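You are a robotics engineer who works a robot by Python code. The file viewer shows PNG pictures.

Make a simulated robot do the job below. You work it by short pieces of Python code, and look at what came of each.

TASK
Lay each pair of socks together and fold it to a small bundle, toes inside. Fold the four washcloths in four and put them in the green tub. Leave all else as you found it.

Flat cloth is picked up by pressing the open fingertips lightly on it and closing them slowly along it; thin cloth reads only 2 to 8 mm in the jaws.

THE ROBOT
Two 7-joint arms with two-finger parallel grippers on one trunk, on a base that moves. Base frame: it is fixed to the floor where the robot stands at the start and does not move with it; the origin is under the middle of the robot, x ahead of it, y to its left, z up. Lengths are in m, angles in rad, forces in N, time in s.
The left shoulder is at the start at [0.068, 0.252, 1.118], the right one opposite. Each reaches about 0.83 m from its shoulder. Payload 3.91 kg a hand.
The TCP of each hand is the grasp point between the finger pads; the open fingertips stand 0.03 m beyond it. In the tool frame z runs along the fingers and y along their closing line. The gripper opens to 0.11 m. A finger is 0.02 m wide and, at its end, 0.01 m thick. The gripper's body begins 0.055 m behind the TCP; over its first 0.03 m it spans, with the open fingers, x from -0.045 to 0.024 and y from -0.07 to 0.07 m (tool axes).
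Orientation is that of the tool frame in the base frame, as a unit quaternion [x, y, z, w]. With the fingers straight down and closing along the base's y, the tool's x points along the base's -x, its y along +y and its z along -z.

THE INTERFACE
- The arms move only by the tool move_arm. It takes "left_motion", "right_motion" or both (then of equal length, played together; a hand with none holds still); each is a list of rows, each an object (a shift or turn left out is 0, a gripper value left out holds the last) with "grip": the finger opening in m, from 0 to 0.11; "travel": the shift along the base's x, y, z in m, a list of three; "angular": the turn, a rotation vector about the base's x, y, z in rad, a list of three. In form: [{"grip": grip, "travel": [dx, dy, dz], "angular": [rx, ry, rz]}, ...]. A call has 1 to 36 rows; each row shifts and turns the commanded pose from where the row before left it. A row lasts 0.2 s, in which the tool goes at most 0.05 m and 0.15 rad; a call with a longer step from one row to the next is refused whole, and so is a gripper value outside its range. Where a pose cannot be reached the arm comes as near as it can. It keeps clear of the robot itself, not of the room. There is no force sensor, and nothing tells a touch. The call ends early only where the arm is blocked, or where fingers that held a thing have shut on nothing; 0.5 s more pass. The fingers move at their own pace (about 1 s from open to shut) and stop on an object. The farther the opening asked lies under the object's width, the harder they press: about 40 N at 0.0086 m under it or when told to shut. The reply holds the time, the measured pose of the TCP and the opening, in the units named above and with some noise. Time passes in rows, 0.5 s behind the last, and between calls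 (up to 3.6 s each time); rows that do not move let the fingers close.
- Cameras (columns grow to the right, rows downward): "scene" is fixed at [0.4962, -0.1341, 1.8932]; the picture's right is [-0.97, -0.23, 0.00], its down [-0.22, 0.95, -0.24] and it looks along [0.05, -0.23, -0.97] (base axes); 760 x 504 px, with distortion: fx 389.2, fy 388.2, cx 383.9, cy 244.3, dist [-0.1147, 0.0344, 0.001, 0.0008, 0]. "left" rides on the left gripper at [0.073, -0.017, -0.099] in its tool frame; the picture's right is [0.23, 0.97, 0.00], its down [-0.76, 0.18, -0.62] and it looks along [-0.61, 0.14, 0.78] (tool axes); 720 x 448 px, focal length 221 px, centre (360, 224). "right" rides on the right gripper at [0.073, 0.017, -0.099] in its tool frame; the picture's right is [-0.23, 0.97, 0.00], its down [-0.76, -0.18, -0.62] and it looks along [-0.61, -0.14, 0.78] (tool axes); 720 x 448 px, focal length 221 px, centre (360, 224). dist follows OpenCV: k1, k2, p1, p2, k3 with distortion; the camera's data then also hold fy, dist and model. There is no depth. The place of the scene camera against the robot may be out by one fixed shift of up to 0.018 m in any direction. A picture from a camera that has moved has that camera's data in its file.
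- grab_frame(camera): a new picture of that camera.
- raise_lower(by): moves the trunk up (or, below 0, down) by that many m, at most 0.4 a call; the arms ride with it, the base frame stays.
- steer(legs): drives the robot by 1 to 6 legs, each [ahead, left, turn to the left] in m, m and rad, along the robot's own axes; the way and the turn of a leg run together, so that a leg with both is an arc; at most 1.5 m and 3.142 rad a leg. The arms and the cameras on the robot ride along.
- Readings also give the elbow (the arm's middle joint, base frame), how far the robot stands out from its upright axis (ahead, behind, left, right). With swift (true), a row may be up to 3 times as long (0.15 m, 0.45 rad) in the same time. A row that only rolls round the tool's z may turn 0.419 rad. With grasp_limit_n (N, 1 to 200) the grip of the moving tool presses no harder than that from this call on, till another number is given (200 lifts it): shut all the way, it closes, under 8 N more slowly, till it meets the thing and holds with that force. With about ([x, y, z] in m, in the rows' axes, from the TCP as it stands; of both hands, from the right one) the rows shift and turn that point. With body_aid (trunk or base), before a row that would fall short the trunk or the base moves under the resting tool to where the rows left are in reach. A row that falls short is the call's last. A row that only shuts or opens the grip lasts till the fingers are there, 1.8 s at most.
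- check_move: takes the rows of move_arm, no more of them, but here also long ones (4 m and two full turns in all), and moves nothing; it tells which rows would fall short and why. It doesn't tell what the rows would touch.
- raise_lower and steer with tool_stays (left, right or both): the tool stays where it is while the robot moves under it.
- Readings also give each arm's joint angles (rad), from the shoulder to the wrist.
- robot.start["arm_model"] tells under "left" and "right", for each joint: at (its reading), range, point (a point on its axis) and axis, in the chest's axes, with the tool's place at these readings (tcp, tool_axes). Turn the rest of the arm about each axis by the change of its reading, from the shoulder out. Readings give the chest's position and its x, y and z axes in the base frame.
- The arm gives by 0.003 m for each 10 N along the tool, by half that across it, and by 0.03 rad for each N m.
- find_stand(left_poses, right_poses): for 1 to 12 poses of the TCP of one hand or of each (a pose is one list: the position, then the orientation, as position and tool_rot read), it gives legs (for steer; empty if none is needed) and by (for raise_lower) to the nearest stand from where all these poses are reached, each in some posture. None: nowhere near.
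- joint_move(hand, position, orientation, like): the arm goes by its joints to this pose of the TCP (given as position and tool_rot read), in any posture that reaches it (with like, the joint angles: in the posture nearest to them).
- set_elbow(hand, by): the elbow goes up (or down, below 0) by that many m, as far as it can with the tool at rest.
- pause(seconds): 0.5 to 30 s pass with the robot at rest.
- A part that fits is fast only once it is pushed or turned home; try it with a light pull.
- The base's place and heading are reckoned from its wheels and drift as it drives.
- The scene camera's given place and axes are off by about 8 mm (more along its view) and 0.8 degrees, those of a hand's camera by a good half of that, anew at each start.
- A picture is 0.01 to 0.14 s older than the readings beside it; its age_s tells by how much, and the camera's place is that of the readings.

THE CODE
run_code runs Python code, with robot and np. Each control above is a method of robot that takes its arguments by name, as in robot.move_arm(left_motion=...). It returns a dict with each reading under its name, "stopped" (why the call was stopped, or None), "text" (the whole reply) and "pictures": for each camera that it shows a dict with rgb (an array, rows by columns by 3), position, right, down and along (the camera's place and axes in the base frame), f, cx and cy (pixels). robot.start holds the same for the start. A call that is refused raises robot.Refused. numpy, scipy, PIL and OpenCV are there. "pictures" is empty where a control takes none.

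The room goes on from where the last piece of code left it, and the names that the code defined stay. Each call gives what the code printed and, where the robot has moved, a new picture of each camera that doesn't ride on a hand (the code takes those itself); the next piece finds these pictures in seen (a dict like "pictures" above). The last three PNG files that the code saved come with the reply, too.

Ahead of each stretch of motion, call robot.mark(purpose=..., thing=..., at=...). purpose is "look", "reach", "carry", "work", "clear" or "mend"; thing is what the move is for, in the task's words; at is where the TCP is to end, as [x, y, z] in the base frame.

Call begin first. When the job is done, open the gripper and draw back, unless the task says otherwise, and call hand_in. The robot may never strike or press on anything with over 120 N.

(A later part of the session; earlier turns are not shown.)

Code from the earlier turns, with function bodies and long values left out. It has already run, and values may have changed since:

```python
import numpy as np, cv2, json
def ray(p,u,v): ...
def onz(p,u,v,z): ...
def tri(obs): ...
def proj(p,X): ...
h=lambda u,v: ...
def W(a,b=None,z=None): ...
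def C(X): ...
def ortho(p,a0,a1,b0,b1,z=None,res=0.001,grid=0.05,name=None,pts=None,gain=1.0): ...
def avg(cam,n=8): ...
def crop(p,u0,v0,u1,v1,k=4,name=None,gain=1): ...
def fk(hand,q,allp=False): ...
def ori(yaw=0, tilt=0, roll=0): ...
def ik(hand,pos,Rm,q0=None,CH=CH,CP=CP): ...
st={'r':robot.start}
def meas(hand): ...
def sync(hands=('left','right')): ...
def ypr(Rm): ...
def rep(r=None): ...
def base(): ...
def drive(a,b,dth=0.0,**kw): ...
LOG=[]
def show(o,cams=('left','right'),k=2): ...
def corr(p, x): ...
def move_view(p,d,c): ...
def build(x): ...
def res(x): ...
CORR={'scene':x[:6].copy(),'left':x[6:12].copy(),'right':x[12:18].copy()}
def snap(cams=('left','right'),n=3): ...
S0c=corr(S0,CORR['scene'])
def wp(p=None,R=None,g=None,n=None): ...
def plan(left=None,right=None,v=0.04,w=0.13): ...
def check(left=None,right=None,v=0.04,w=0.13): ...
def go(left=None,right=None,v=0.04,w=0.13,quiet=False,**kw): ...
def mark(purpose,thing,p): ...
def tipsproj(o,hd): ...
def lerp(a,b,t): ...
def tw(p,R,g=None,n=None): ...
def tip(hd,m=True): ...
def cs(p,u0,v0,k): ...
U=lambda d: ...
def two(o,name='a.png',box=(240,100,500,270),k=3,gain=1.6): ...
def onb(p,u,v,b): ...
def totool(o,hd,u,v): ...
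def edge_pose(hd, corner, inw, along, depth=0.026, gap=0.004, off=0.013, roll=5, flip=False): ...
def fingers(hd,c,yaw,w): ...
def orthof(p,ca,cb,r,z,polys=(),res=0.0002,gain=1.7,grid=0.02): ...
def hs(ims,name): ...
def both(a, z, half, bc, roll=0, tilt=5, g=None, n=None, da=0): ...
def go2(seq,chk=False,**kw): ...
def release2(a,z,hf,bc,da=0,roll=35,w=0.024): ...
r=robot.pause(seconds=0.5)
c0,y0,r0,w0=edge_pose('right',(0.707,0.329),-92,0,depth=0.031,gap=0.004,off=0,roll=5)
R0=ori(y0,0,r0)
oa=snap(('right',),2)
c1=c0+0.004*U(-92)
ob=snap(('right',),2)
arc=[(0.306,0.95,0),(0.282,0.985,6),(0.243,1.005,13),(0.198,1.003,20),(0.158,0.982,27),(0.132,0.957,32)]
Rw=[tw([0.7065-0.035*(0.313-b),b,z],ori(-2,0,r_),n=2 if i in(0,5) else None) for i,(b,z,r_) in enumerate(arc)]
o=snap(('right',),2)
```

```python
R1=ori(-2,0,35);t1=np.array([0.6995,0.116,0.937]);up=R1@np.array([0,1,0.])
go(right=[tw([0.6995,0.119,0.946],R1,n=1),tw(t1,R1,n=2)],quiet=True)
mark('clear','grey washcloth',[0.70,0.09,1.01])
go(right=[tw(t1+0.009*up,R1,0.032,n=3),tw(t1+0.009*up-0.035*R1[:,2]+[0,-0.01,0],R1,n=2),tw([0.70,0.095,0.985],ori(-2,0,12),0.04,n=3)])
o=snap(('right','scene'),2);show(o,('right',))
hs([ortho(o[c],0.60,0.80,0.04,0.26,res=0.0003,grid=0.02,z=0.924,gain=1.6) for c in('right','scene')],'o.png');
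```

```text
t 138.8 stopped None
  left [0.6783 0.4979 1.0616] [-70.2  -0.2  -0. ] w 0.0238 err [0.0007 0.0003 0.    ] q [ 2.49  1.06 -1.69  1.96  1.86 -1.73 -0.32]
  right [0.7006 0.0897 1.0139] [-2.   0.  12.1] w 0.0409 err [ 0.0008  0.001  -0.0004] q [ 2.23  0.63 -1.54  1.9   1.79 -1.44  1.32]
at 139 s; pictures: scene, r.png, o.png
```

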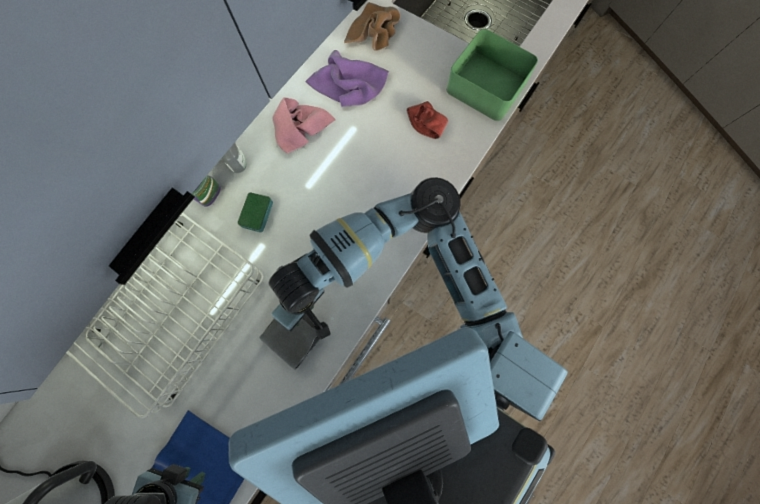

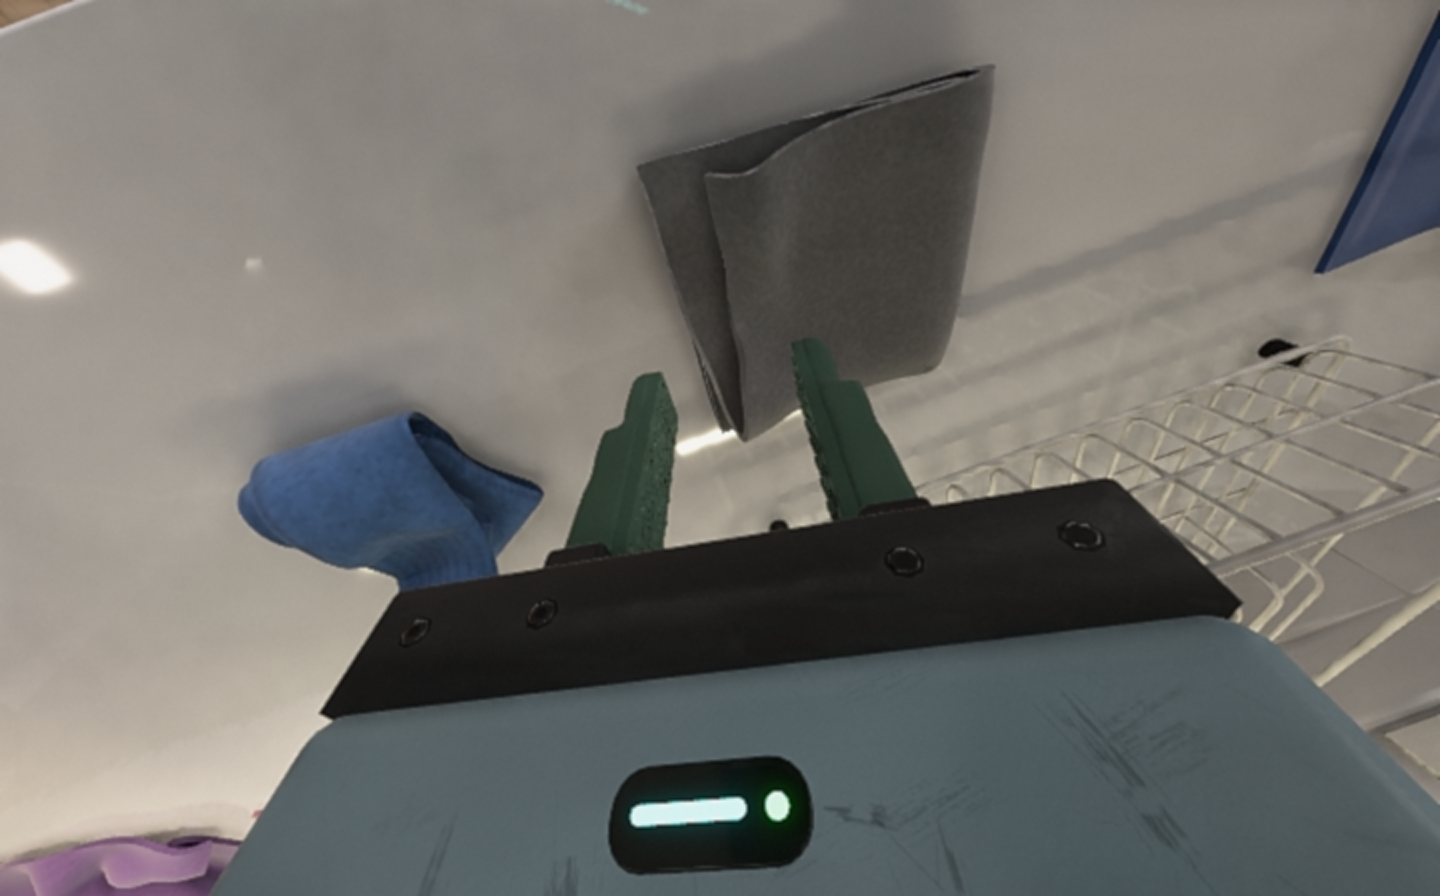

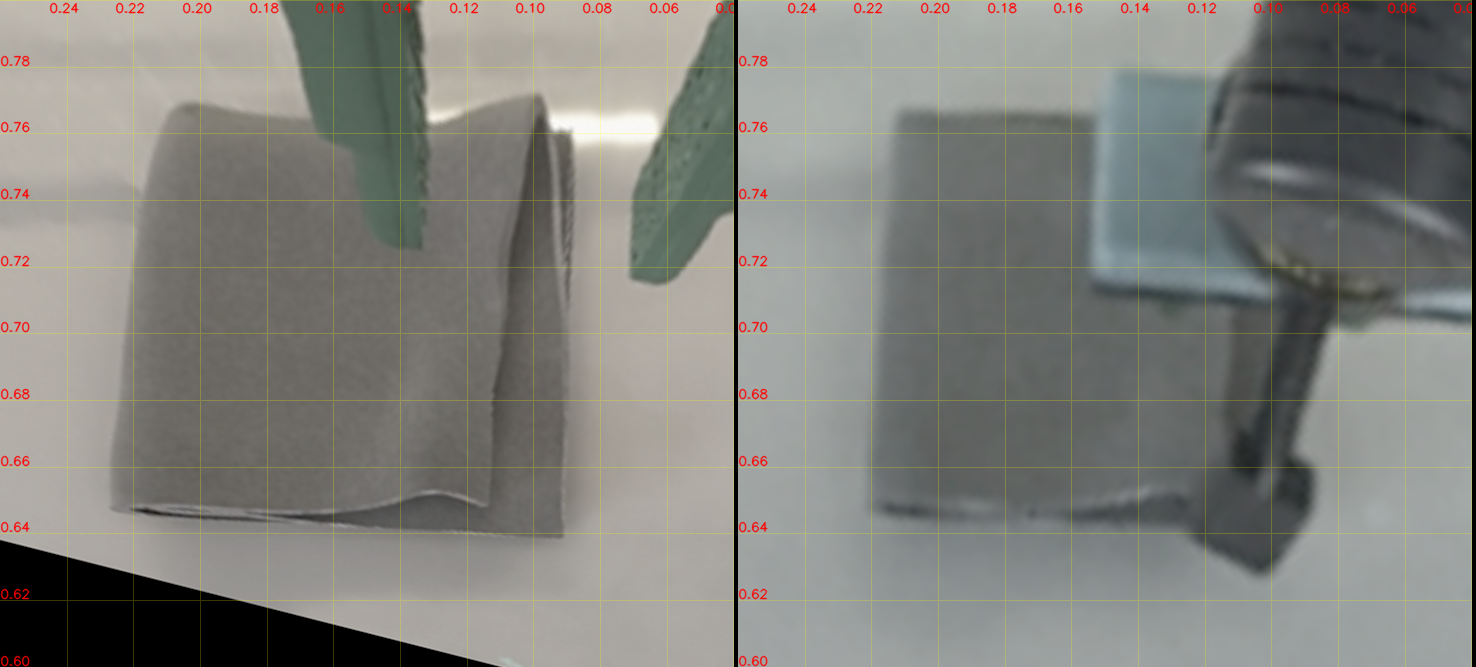

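```python
c0,y0,r0,w0=edge_pose('right',(0.705,0.2175),-93,0,depth=0.036,gap=0.006,off=0,roll=10)
R0=ori(y0,0,r0);print(c0,y0,r0,w0)
mark('reach','grey washcloth',[*c0,0.947])
go(right=[tw([c0[0],c0[1]-0.02,0.965],ori(y0,0,r0+4),w0),tw([*c0,0.942],R0,n=1),tw([*c0,0.916],R0,n=3)]);print(tip('right'))
oa=snap(('right',),2)
c1=c0+0.006*U(-93)
go(right=[tw([*c1,0.9165],R0,0.0,n=7),wp(n=2)],quiet=True);print(tip('right'),st['r']['right_width'])
ob=snap(('right',),2)
hs([crop(x['right'],200,70,470,270,3,gain=1.6) for x in(oa,ob)],'a.png')
```

```text
[0.7042 0.2025] -3 -10 0.041999999999999996
t 140.6 stopped None
  left [0.6777 0.4976 1.062 ] [-70.2  -0.2  -0. ] w 0.0238 err [ 0.0001 -0.0001  0.0004] q [ 2.48  1.06 -1.69  1.96  1.86 -1.73 -0.32]
  right [0.7049 0.2087 0.949 ] [ -3.    0.1 -10.1] w 0.041 err [0.0004 0.001  0.0035] q [ 2.22  0.07 -1.72  1.5   1.72 -1.62  1.48]
[0.7047 0.2035 0.9195]
[0.7047 0.1987 0.9225] 0.0101
at 143 s; pictures: scene, a.png
```

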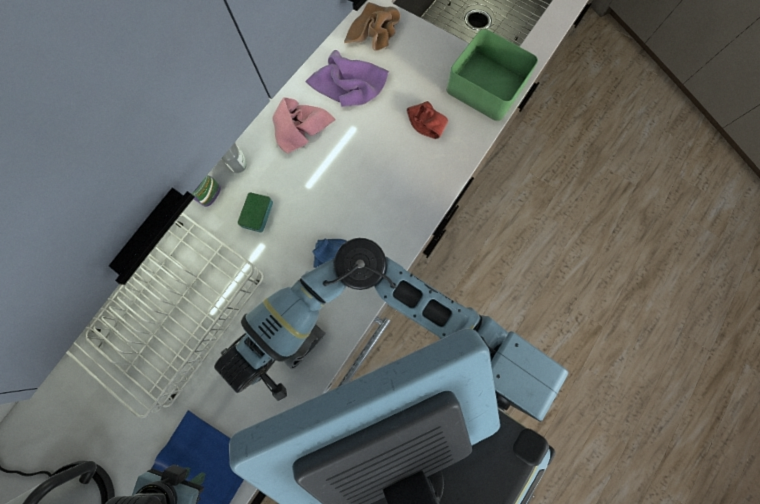

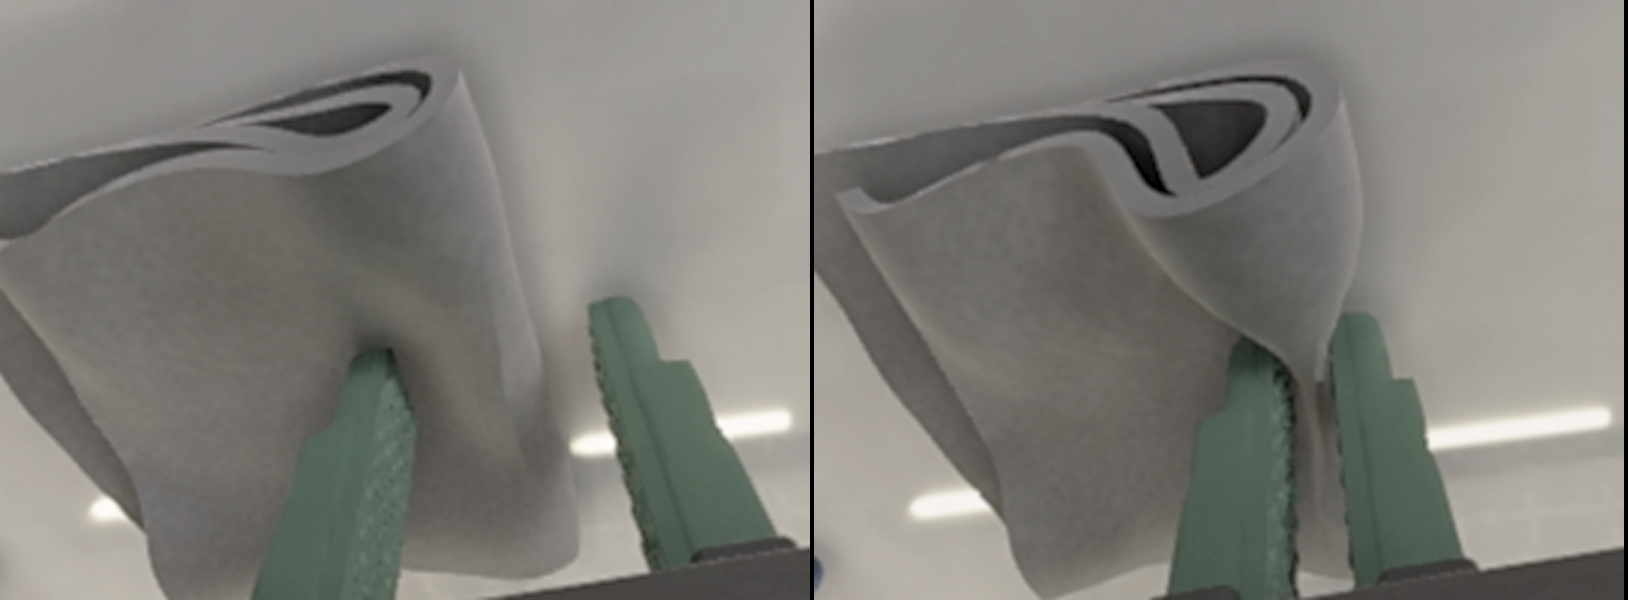

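```python
mark('carry','grey washcloth',[0.69,-0.73,1.15])
go(right=[tw([0.704,0.19,0.96],ori(-3,0,-6),n=2),tw([0.70,0.15,1.03],ori(-2,0,0)),tw([0.685,0.02,1.14],ori(0,0,0))])
o=snap(('right','scene'),2);show(o,('right',))
L1=corr(LOG[1]['left'],CORR['left']);R1c=corr(LOG[1]['right'],CORR['right'])
X,e=tri([(S0c,*h(708,258)),(L1,*h(579,388)),(R1c,*h(576,299))]);X=C(X);print('LED',X[:2],2*0.912-X[2],e)
def rel(p,r):
    x,y,t=r['robot x, y, heading'];return move_view(move_view(p,[-x,-y,0],np.zeros(3)),[0,0,-t],np.zeros(3))
def find(t):
    return [x for x in LOG if abs(x['r']['t']-t)<0.35]
A=[x for x in find(52.3) if 'right' in x][0];B=[x for x in find(128.2) if 'left' in x][0]
print(tri([(rel(A['right'],A['r']),*h(1040,190)),(rel(B['left'],B['r']),*h(405,285))]),tri([(rel(A['right'],A['r']),*h(982,360)),(rel(B['left'],B['r']),*h(430,145))]))
```

```text
t 145.2 stopped None
  left [0.6784 0.4975 1.0615] [-70.2  -0.2  -0. ] w 0.0238 err [ 0.0009 -0.0001 -0.0001] q [ 2.49  1.06 -1.69  1.96  1.86 -1.73 -0.32]
  right [0.6855 0.021  1.1701] [-0.2 -0.   0. ] w 0.0078 err [0.0005 0.001  0.0001] q [ 2.58  0.64 -1.51  1.73  2.05 -1.85  1.18]
LED [ 1.1095 -0.5988] 1.368540947991502 [0.0018, 0.0042, 0.0036]
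(array([ 0.0809, -0.11  ,  0.4355]), [0.0064, 0.0064]) (array([0.0853, 0.1175, 0.4435]), [0.0019, 0.0019])
at 147 s; pictures: scene, r.png
```

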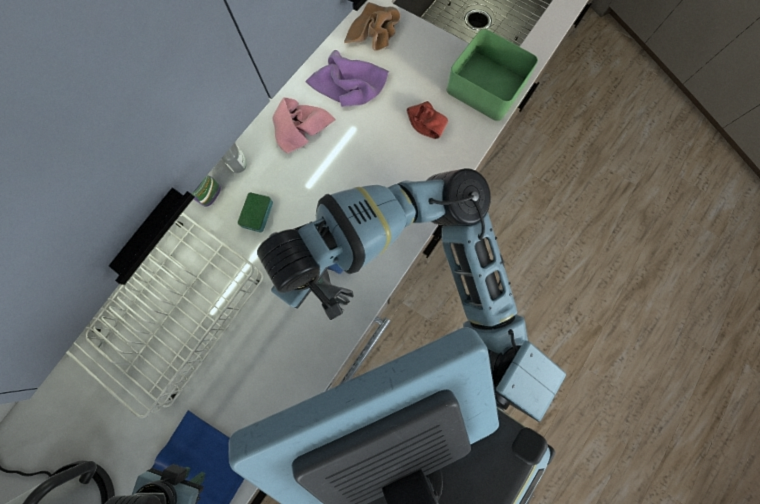

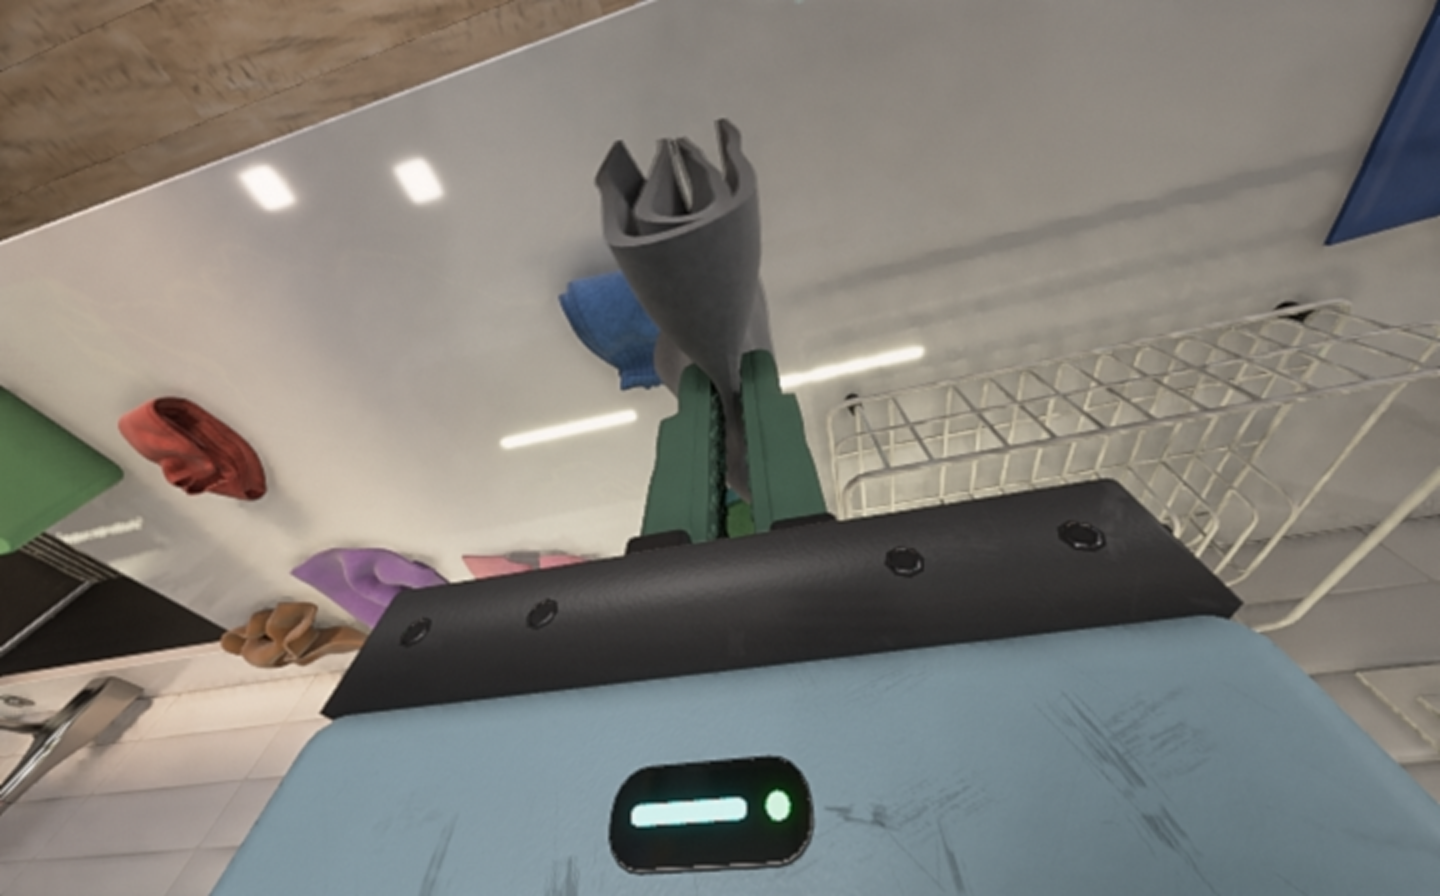

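```python
drive(0.28,-0.37)
go([tw([0.70,-0.12,1.04],ori(-70))],[tw([0.682,-0.745,1.14],ori(0,0,0))])
o=snap(('right','scene'),2);show(o,('right',))
hs([ortho(o['right'],0.54,0.82,-0.89,-0.61,res=0.0004,grid=0.02,z=z,gain=1.5) for z in(1.013,0.916)],'o.png');
```

```text
t 152.5 stopped None
  left [ 0.7199 -0.0585  1.0614] [-69.5  -0.2  -0. ] w 0.0238 err [0. 0. 0.] q [ 2.49  1.06 -1.69  1.96  1.86 -1.73 -0.32]
  right [ 0.7336 -0.5345  1.169 ] [ 0.5 -0.   0. ] w 0.0078 err [0. 0. 0.] q [ 2.57  0.64 -1.52  1.74  2.05 -1.85  1.18]
base (array([ 0.2797, -0.3734]), np.float64(0.016028484414820576)) [0.51, 0.3, 0.6, 0.5]
t 154.6 stopped None
  left [ 0.7005 -0.1195  1.0696] [-69.8  -0.2  -0. ] w 0.0238 err [ 0.0005  0.0005 -0.0004] q [ 2.5   0.95 -1.65  2.05  1.92 -1.7  -0.13]
  right [ 0.6821 -0.7447  1.1698] [-0.1 -0.2  0.1] w 0.0078 err [ 0.0001  0.0003 -0.0002] q [ 2.77  1.19 -1.67  1.88  2.02 -2.01  0.8 ]
at 157 s; pictures: scene, r.png, o.png
```

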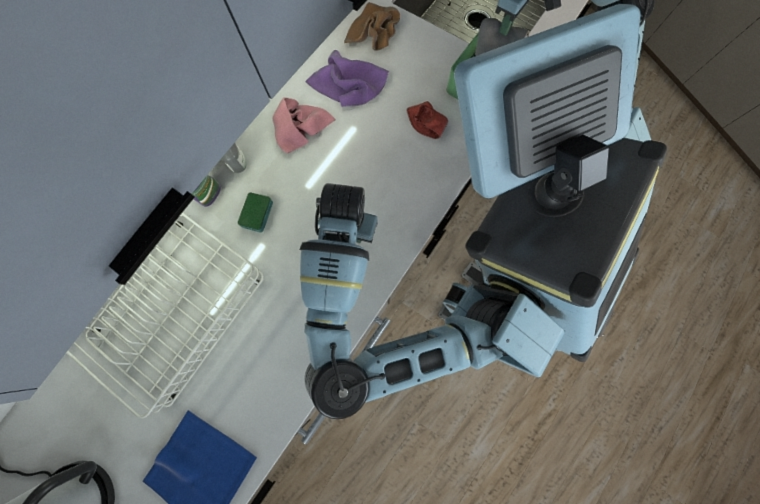

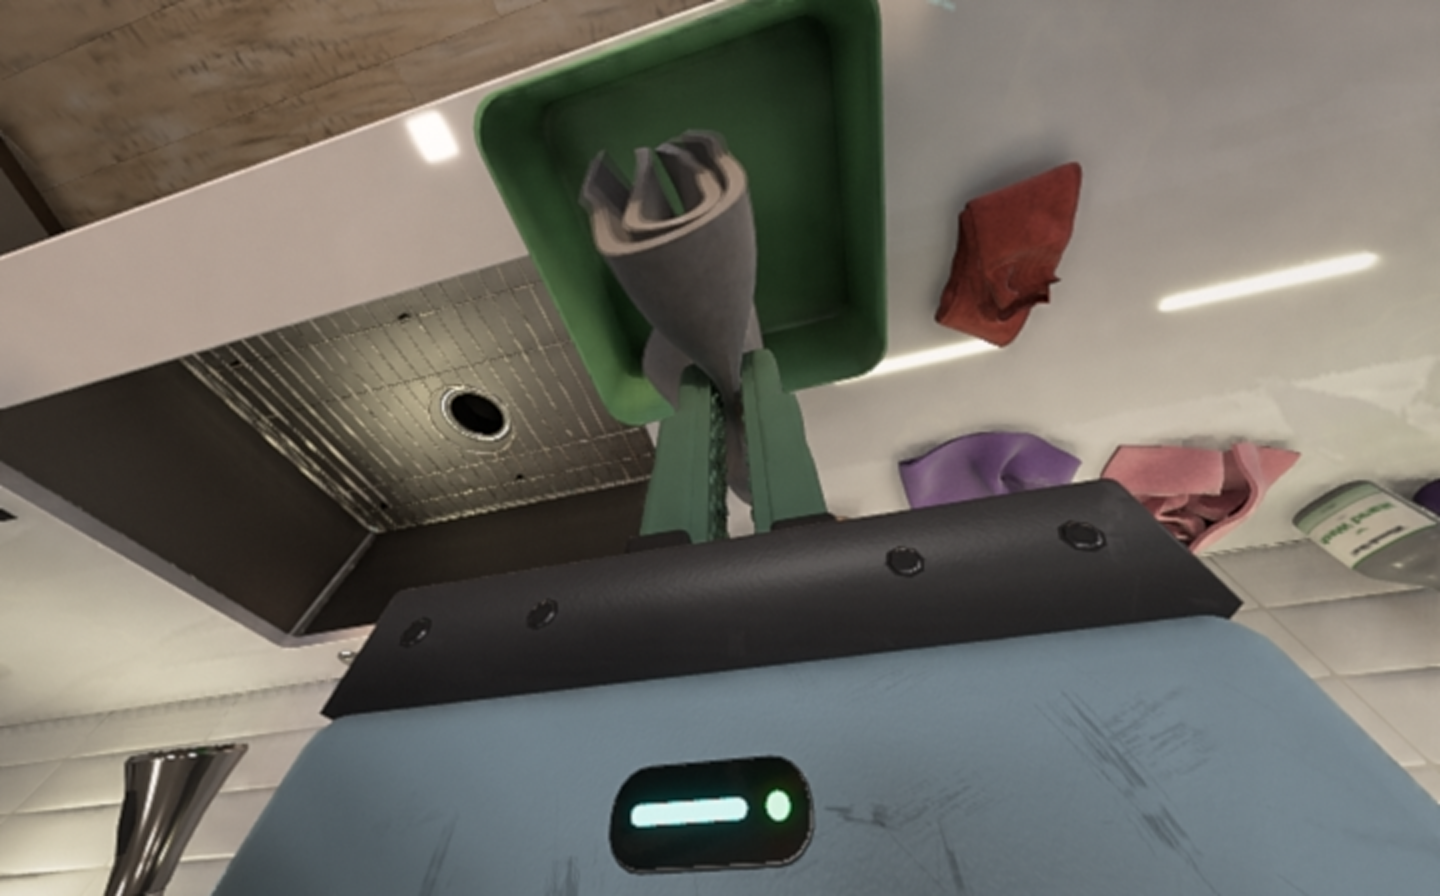

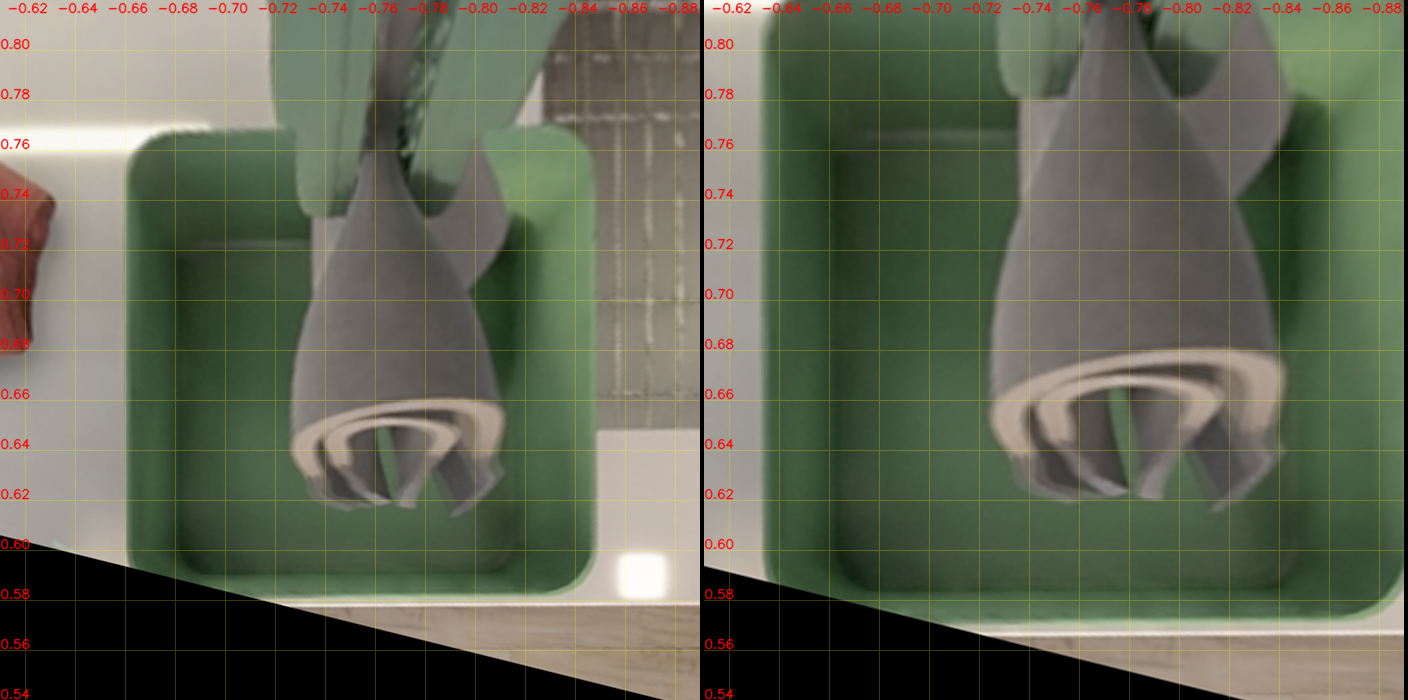

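```python
ta,tb=0.675,-0.7545
Rw=[tw([ta,-0.772,1.05],ori(0,0,-14)),tw([ta,-0.778,1.015],ori(0,0,-18),n=2),tw([ta,-0.768,0.995],ori(0,0,-17),n=2),tw([ta,-0.750,0.972],ori(0,0,-13),n=2),tw([ta,-0.733,0.954],ori(0,0,-7),n=2),tw([ta,-0.722,0.945],ori(0,0,-3),n=2)]
check(right=Rw)
go(right=Rw)
o=snap(('right',),2);show(o,('right',))
```

```text
13 rows: every row is in reach
t 161.1 stopped None
  left [ 0.7001 -0.1203  1.0701] [-70.   -0.2  -0. ] w 0.0238 err [ 0.0001 -0.0003  0.0001] q [ 2.5   0.95 -1.65  2.05  1.92 -1.7  -0.13]
  right [ 0.6748 -0.721   0.9767] [-0.2  0.  -3.3] w 0.0076 err [-0.0002 -0.0005  0.0017] q [ 2.45  1.3  -1.85  2.22  1.68 -1.64  0.93]
at 161 s; pictures: scene, r.png
```

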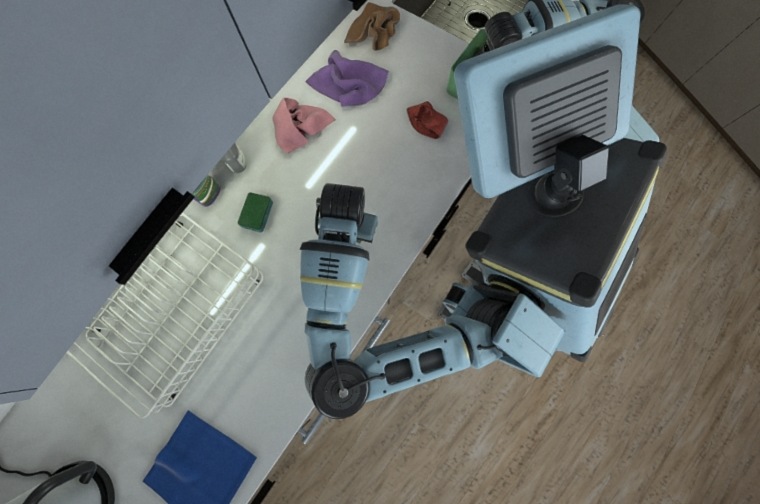

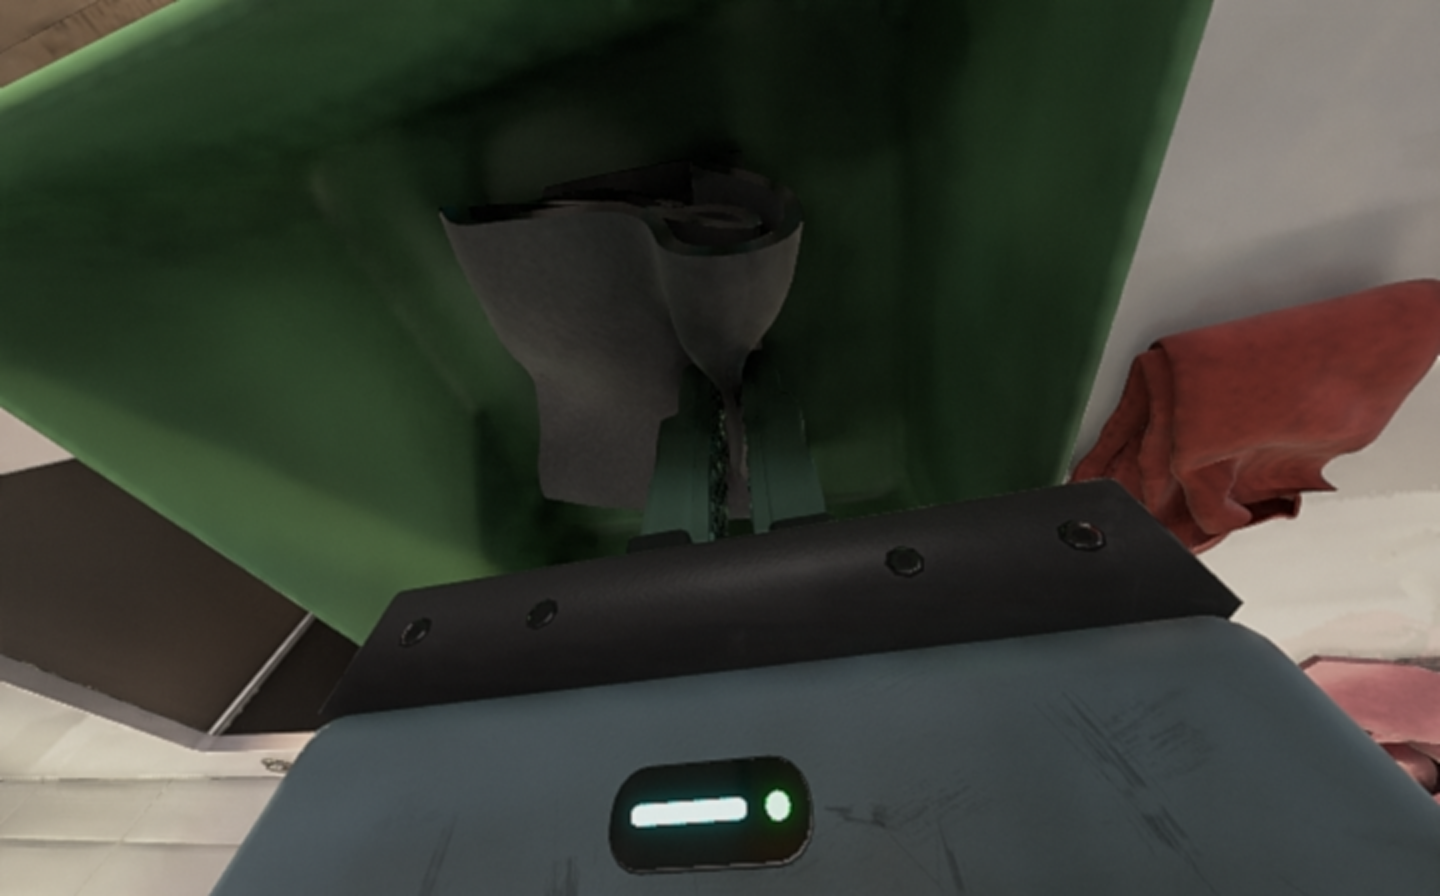

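```python
mark('clear','grey washcloth',[0.70,-0.72,1.10])
go(right=[tw([ta,-0.712,0.947],ori(0,0,-1),0.04,n=3),tw([ta,-0.703,0.962],ori(0),0.04,n=2),tw([ta,-0.712,1.0],ori(0),n=1),tw([0.70,-0.735,1.07],ori(0),n=2)])
o=snap(('right',),3)
hs([crop(o['right'],150,0,500,260,3,gain=2.0),ortho(o['right'],0.56,0.80,-0.87,-0.64,res=0.0003,grid=0.02,z=0.928,gain=2.0)],'o.png');
```

```text
t 163.2 stopped None
  left [ 0.7002 -0.1203  1.07  ] [-70.   -0.2  -0. ] w 0.0238 err [ 0.0002 -0.0003  0.    ] q [ 2.5   0.95 -1.65  2.05  1.92 -1.7  -0.13]
  right [ 0.6989 -0.7356  1.1008] [-0.2 -0.1  0.3] w 0.0397 err [-0.0011 -0.0006  0.0008] q [ 2.64  1.22 -1.72  1.97  1.92 -1.86  0.81]
at 163 s; pictures: scene, o.png
```

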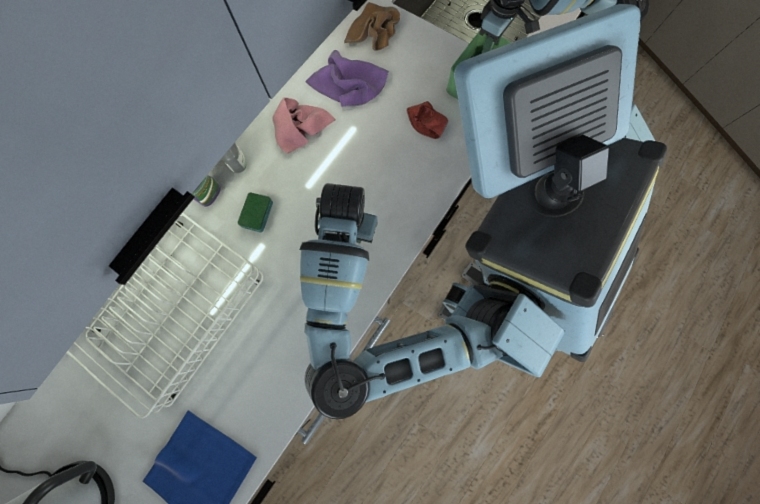

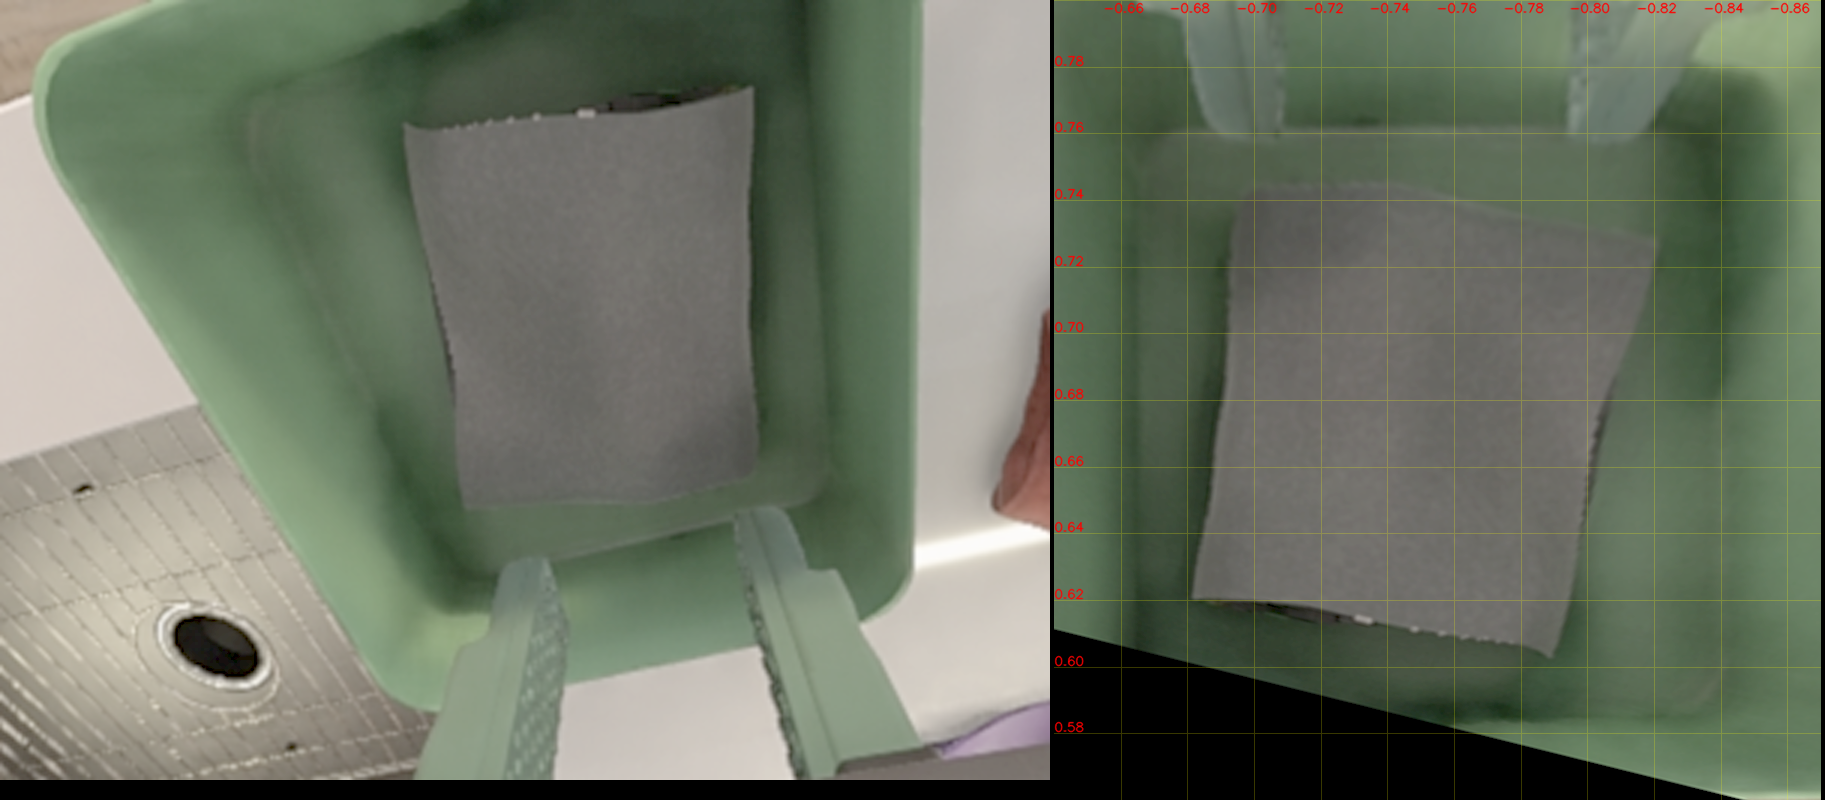

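```python
pv=[x for x in LOG if abs(x['r']['t']-161.1)<0.3][0]
crop(pv['right'],200,60,420,170,7,'a.png',gain=2.8)
o=snap(('right',),12)
crop(o['right'],270,15,420,75,11,'b.png',gain=2.4)
for uv,z in [((440,210),0.93),((545,188),0.92),((690,165),0.92),((800,222),0.94)]:print(uv,C(onz(pv['right'],*h(*uv),z)))
```

```text
(440, 210) [ 0.6067 -0.7982  0.93  ]
(545, 188) [ 0.6095 -0.7683  0.92  ]
(690, 165) [ 0.6143 -0.7226  0.92  ]
(800, 222) [ 0.6324 -0.6942  0.94  ]
at 163 s; pictures: a.png, b.png
```

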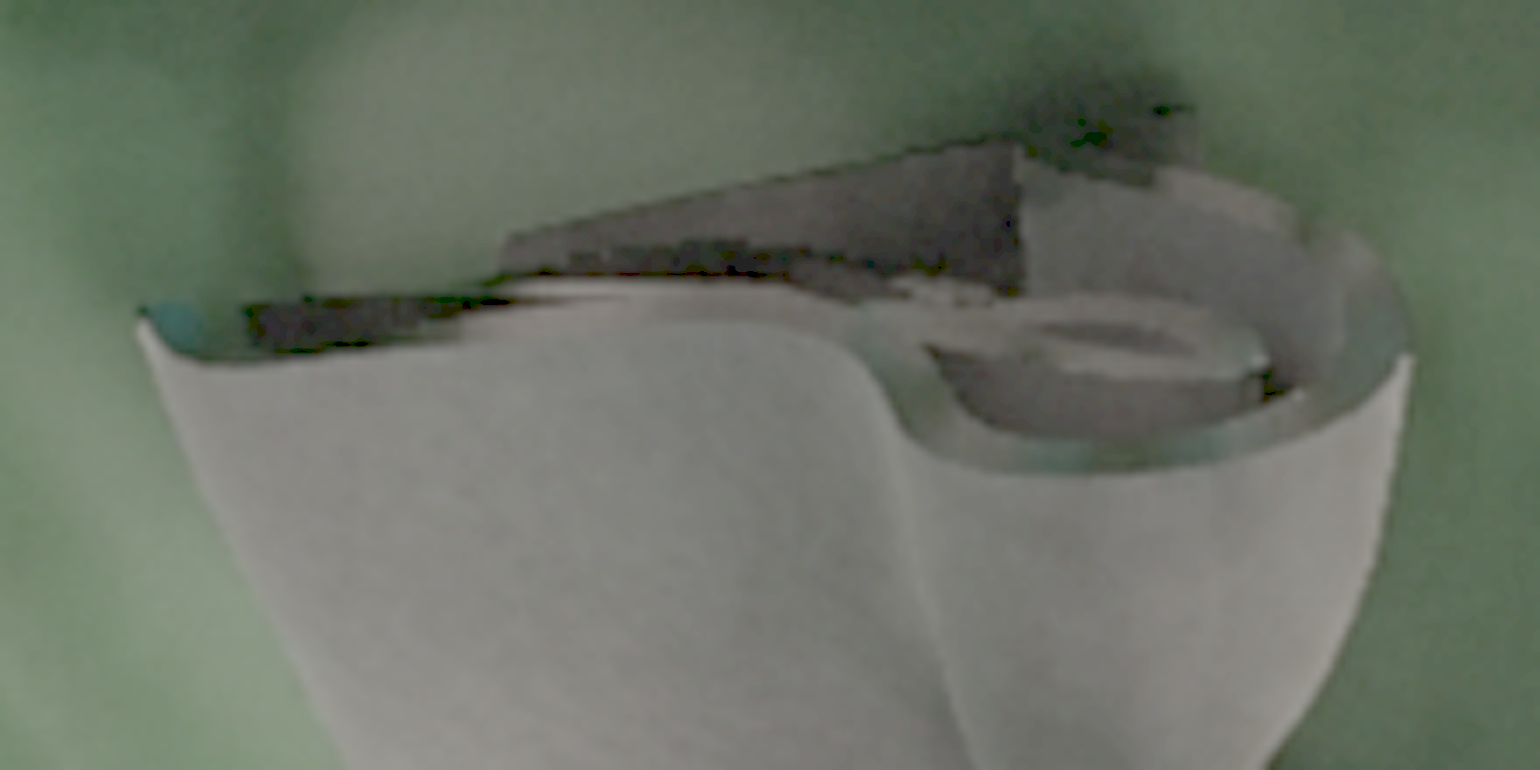

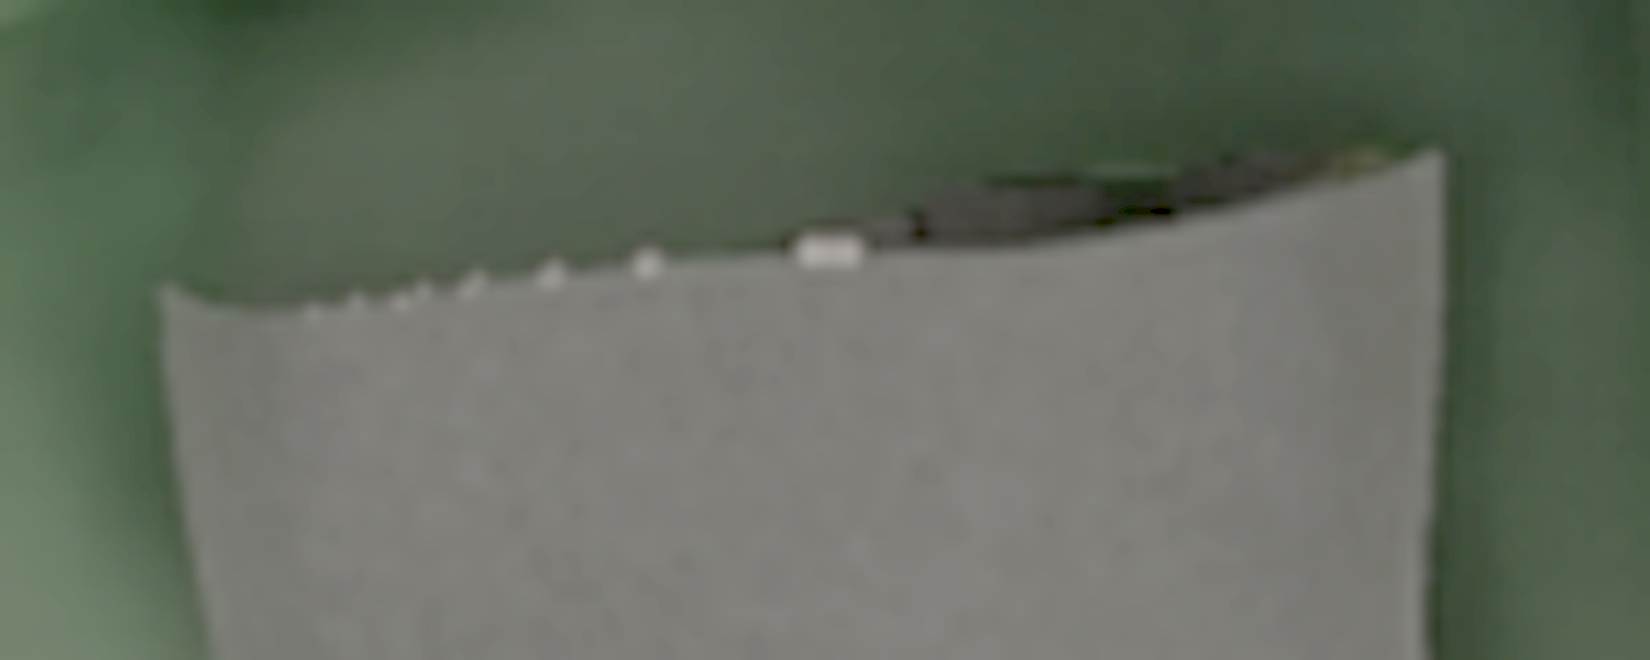

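```python
o=snap(('left','right','scene'),8);show(o,('left',))
ortho(o['scene'],0.88,1.20,-0.86,-0.18,res=0.0004,grid=0.05,z=0.915,gain=1.3,name='o.png');
v1=[x for x in LOG if abs(x['r']['t']-64.4)<0.3][0];v2=[x for x in LOG if abs(x['r']['t']-38.1)<0.3][0];v3=[x for x in LOG if abs(x['r']['t']-48.0)<0.3 and 'left' in x][0]
hs([crop(v1['right'],25,165,235,330,4,gain=1.3),crop(v3['left'],570,165,720,290,5.3,gain=1.3)],'a.png')
```

```text
at 163 s; pictures: l.png, o.png, a.png
```

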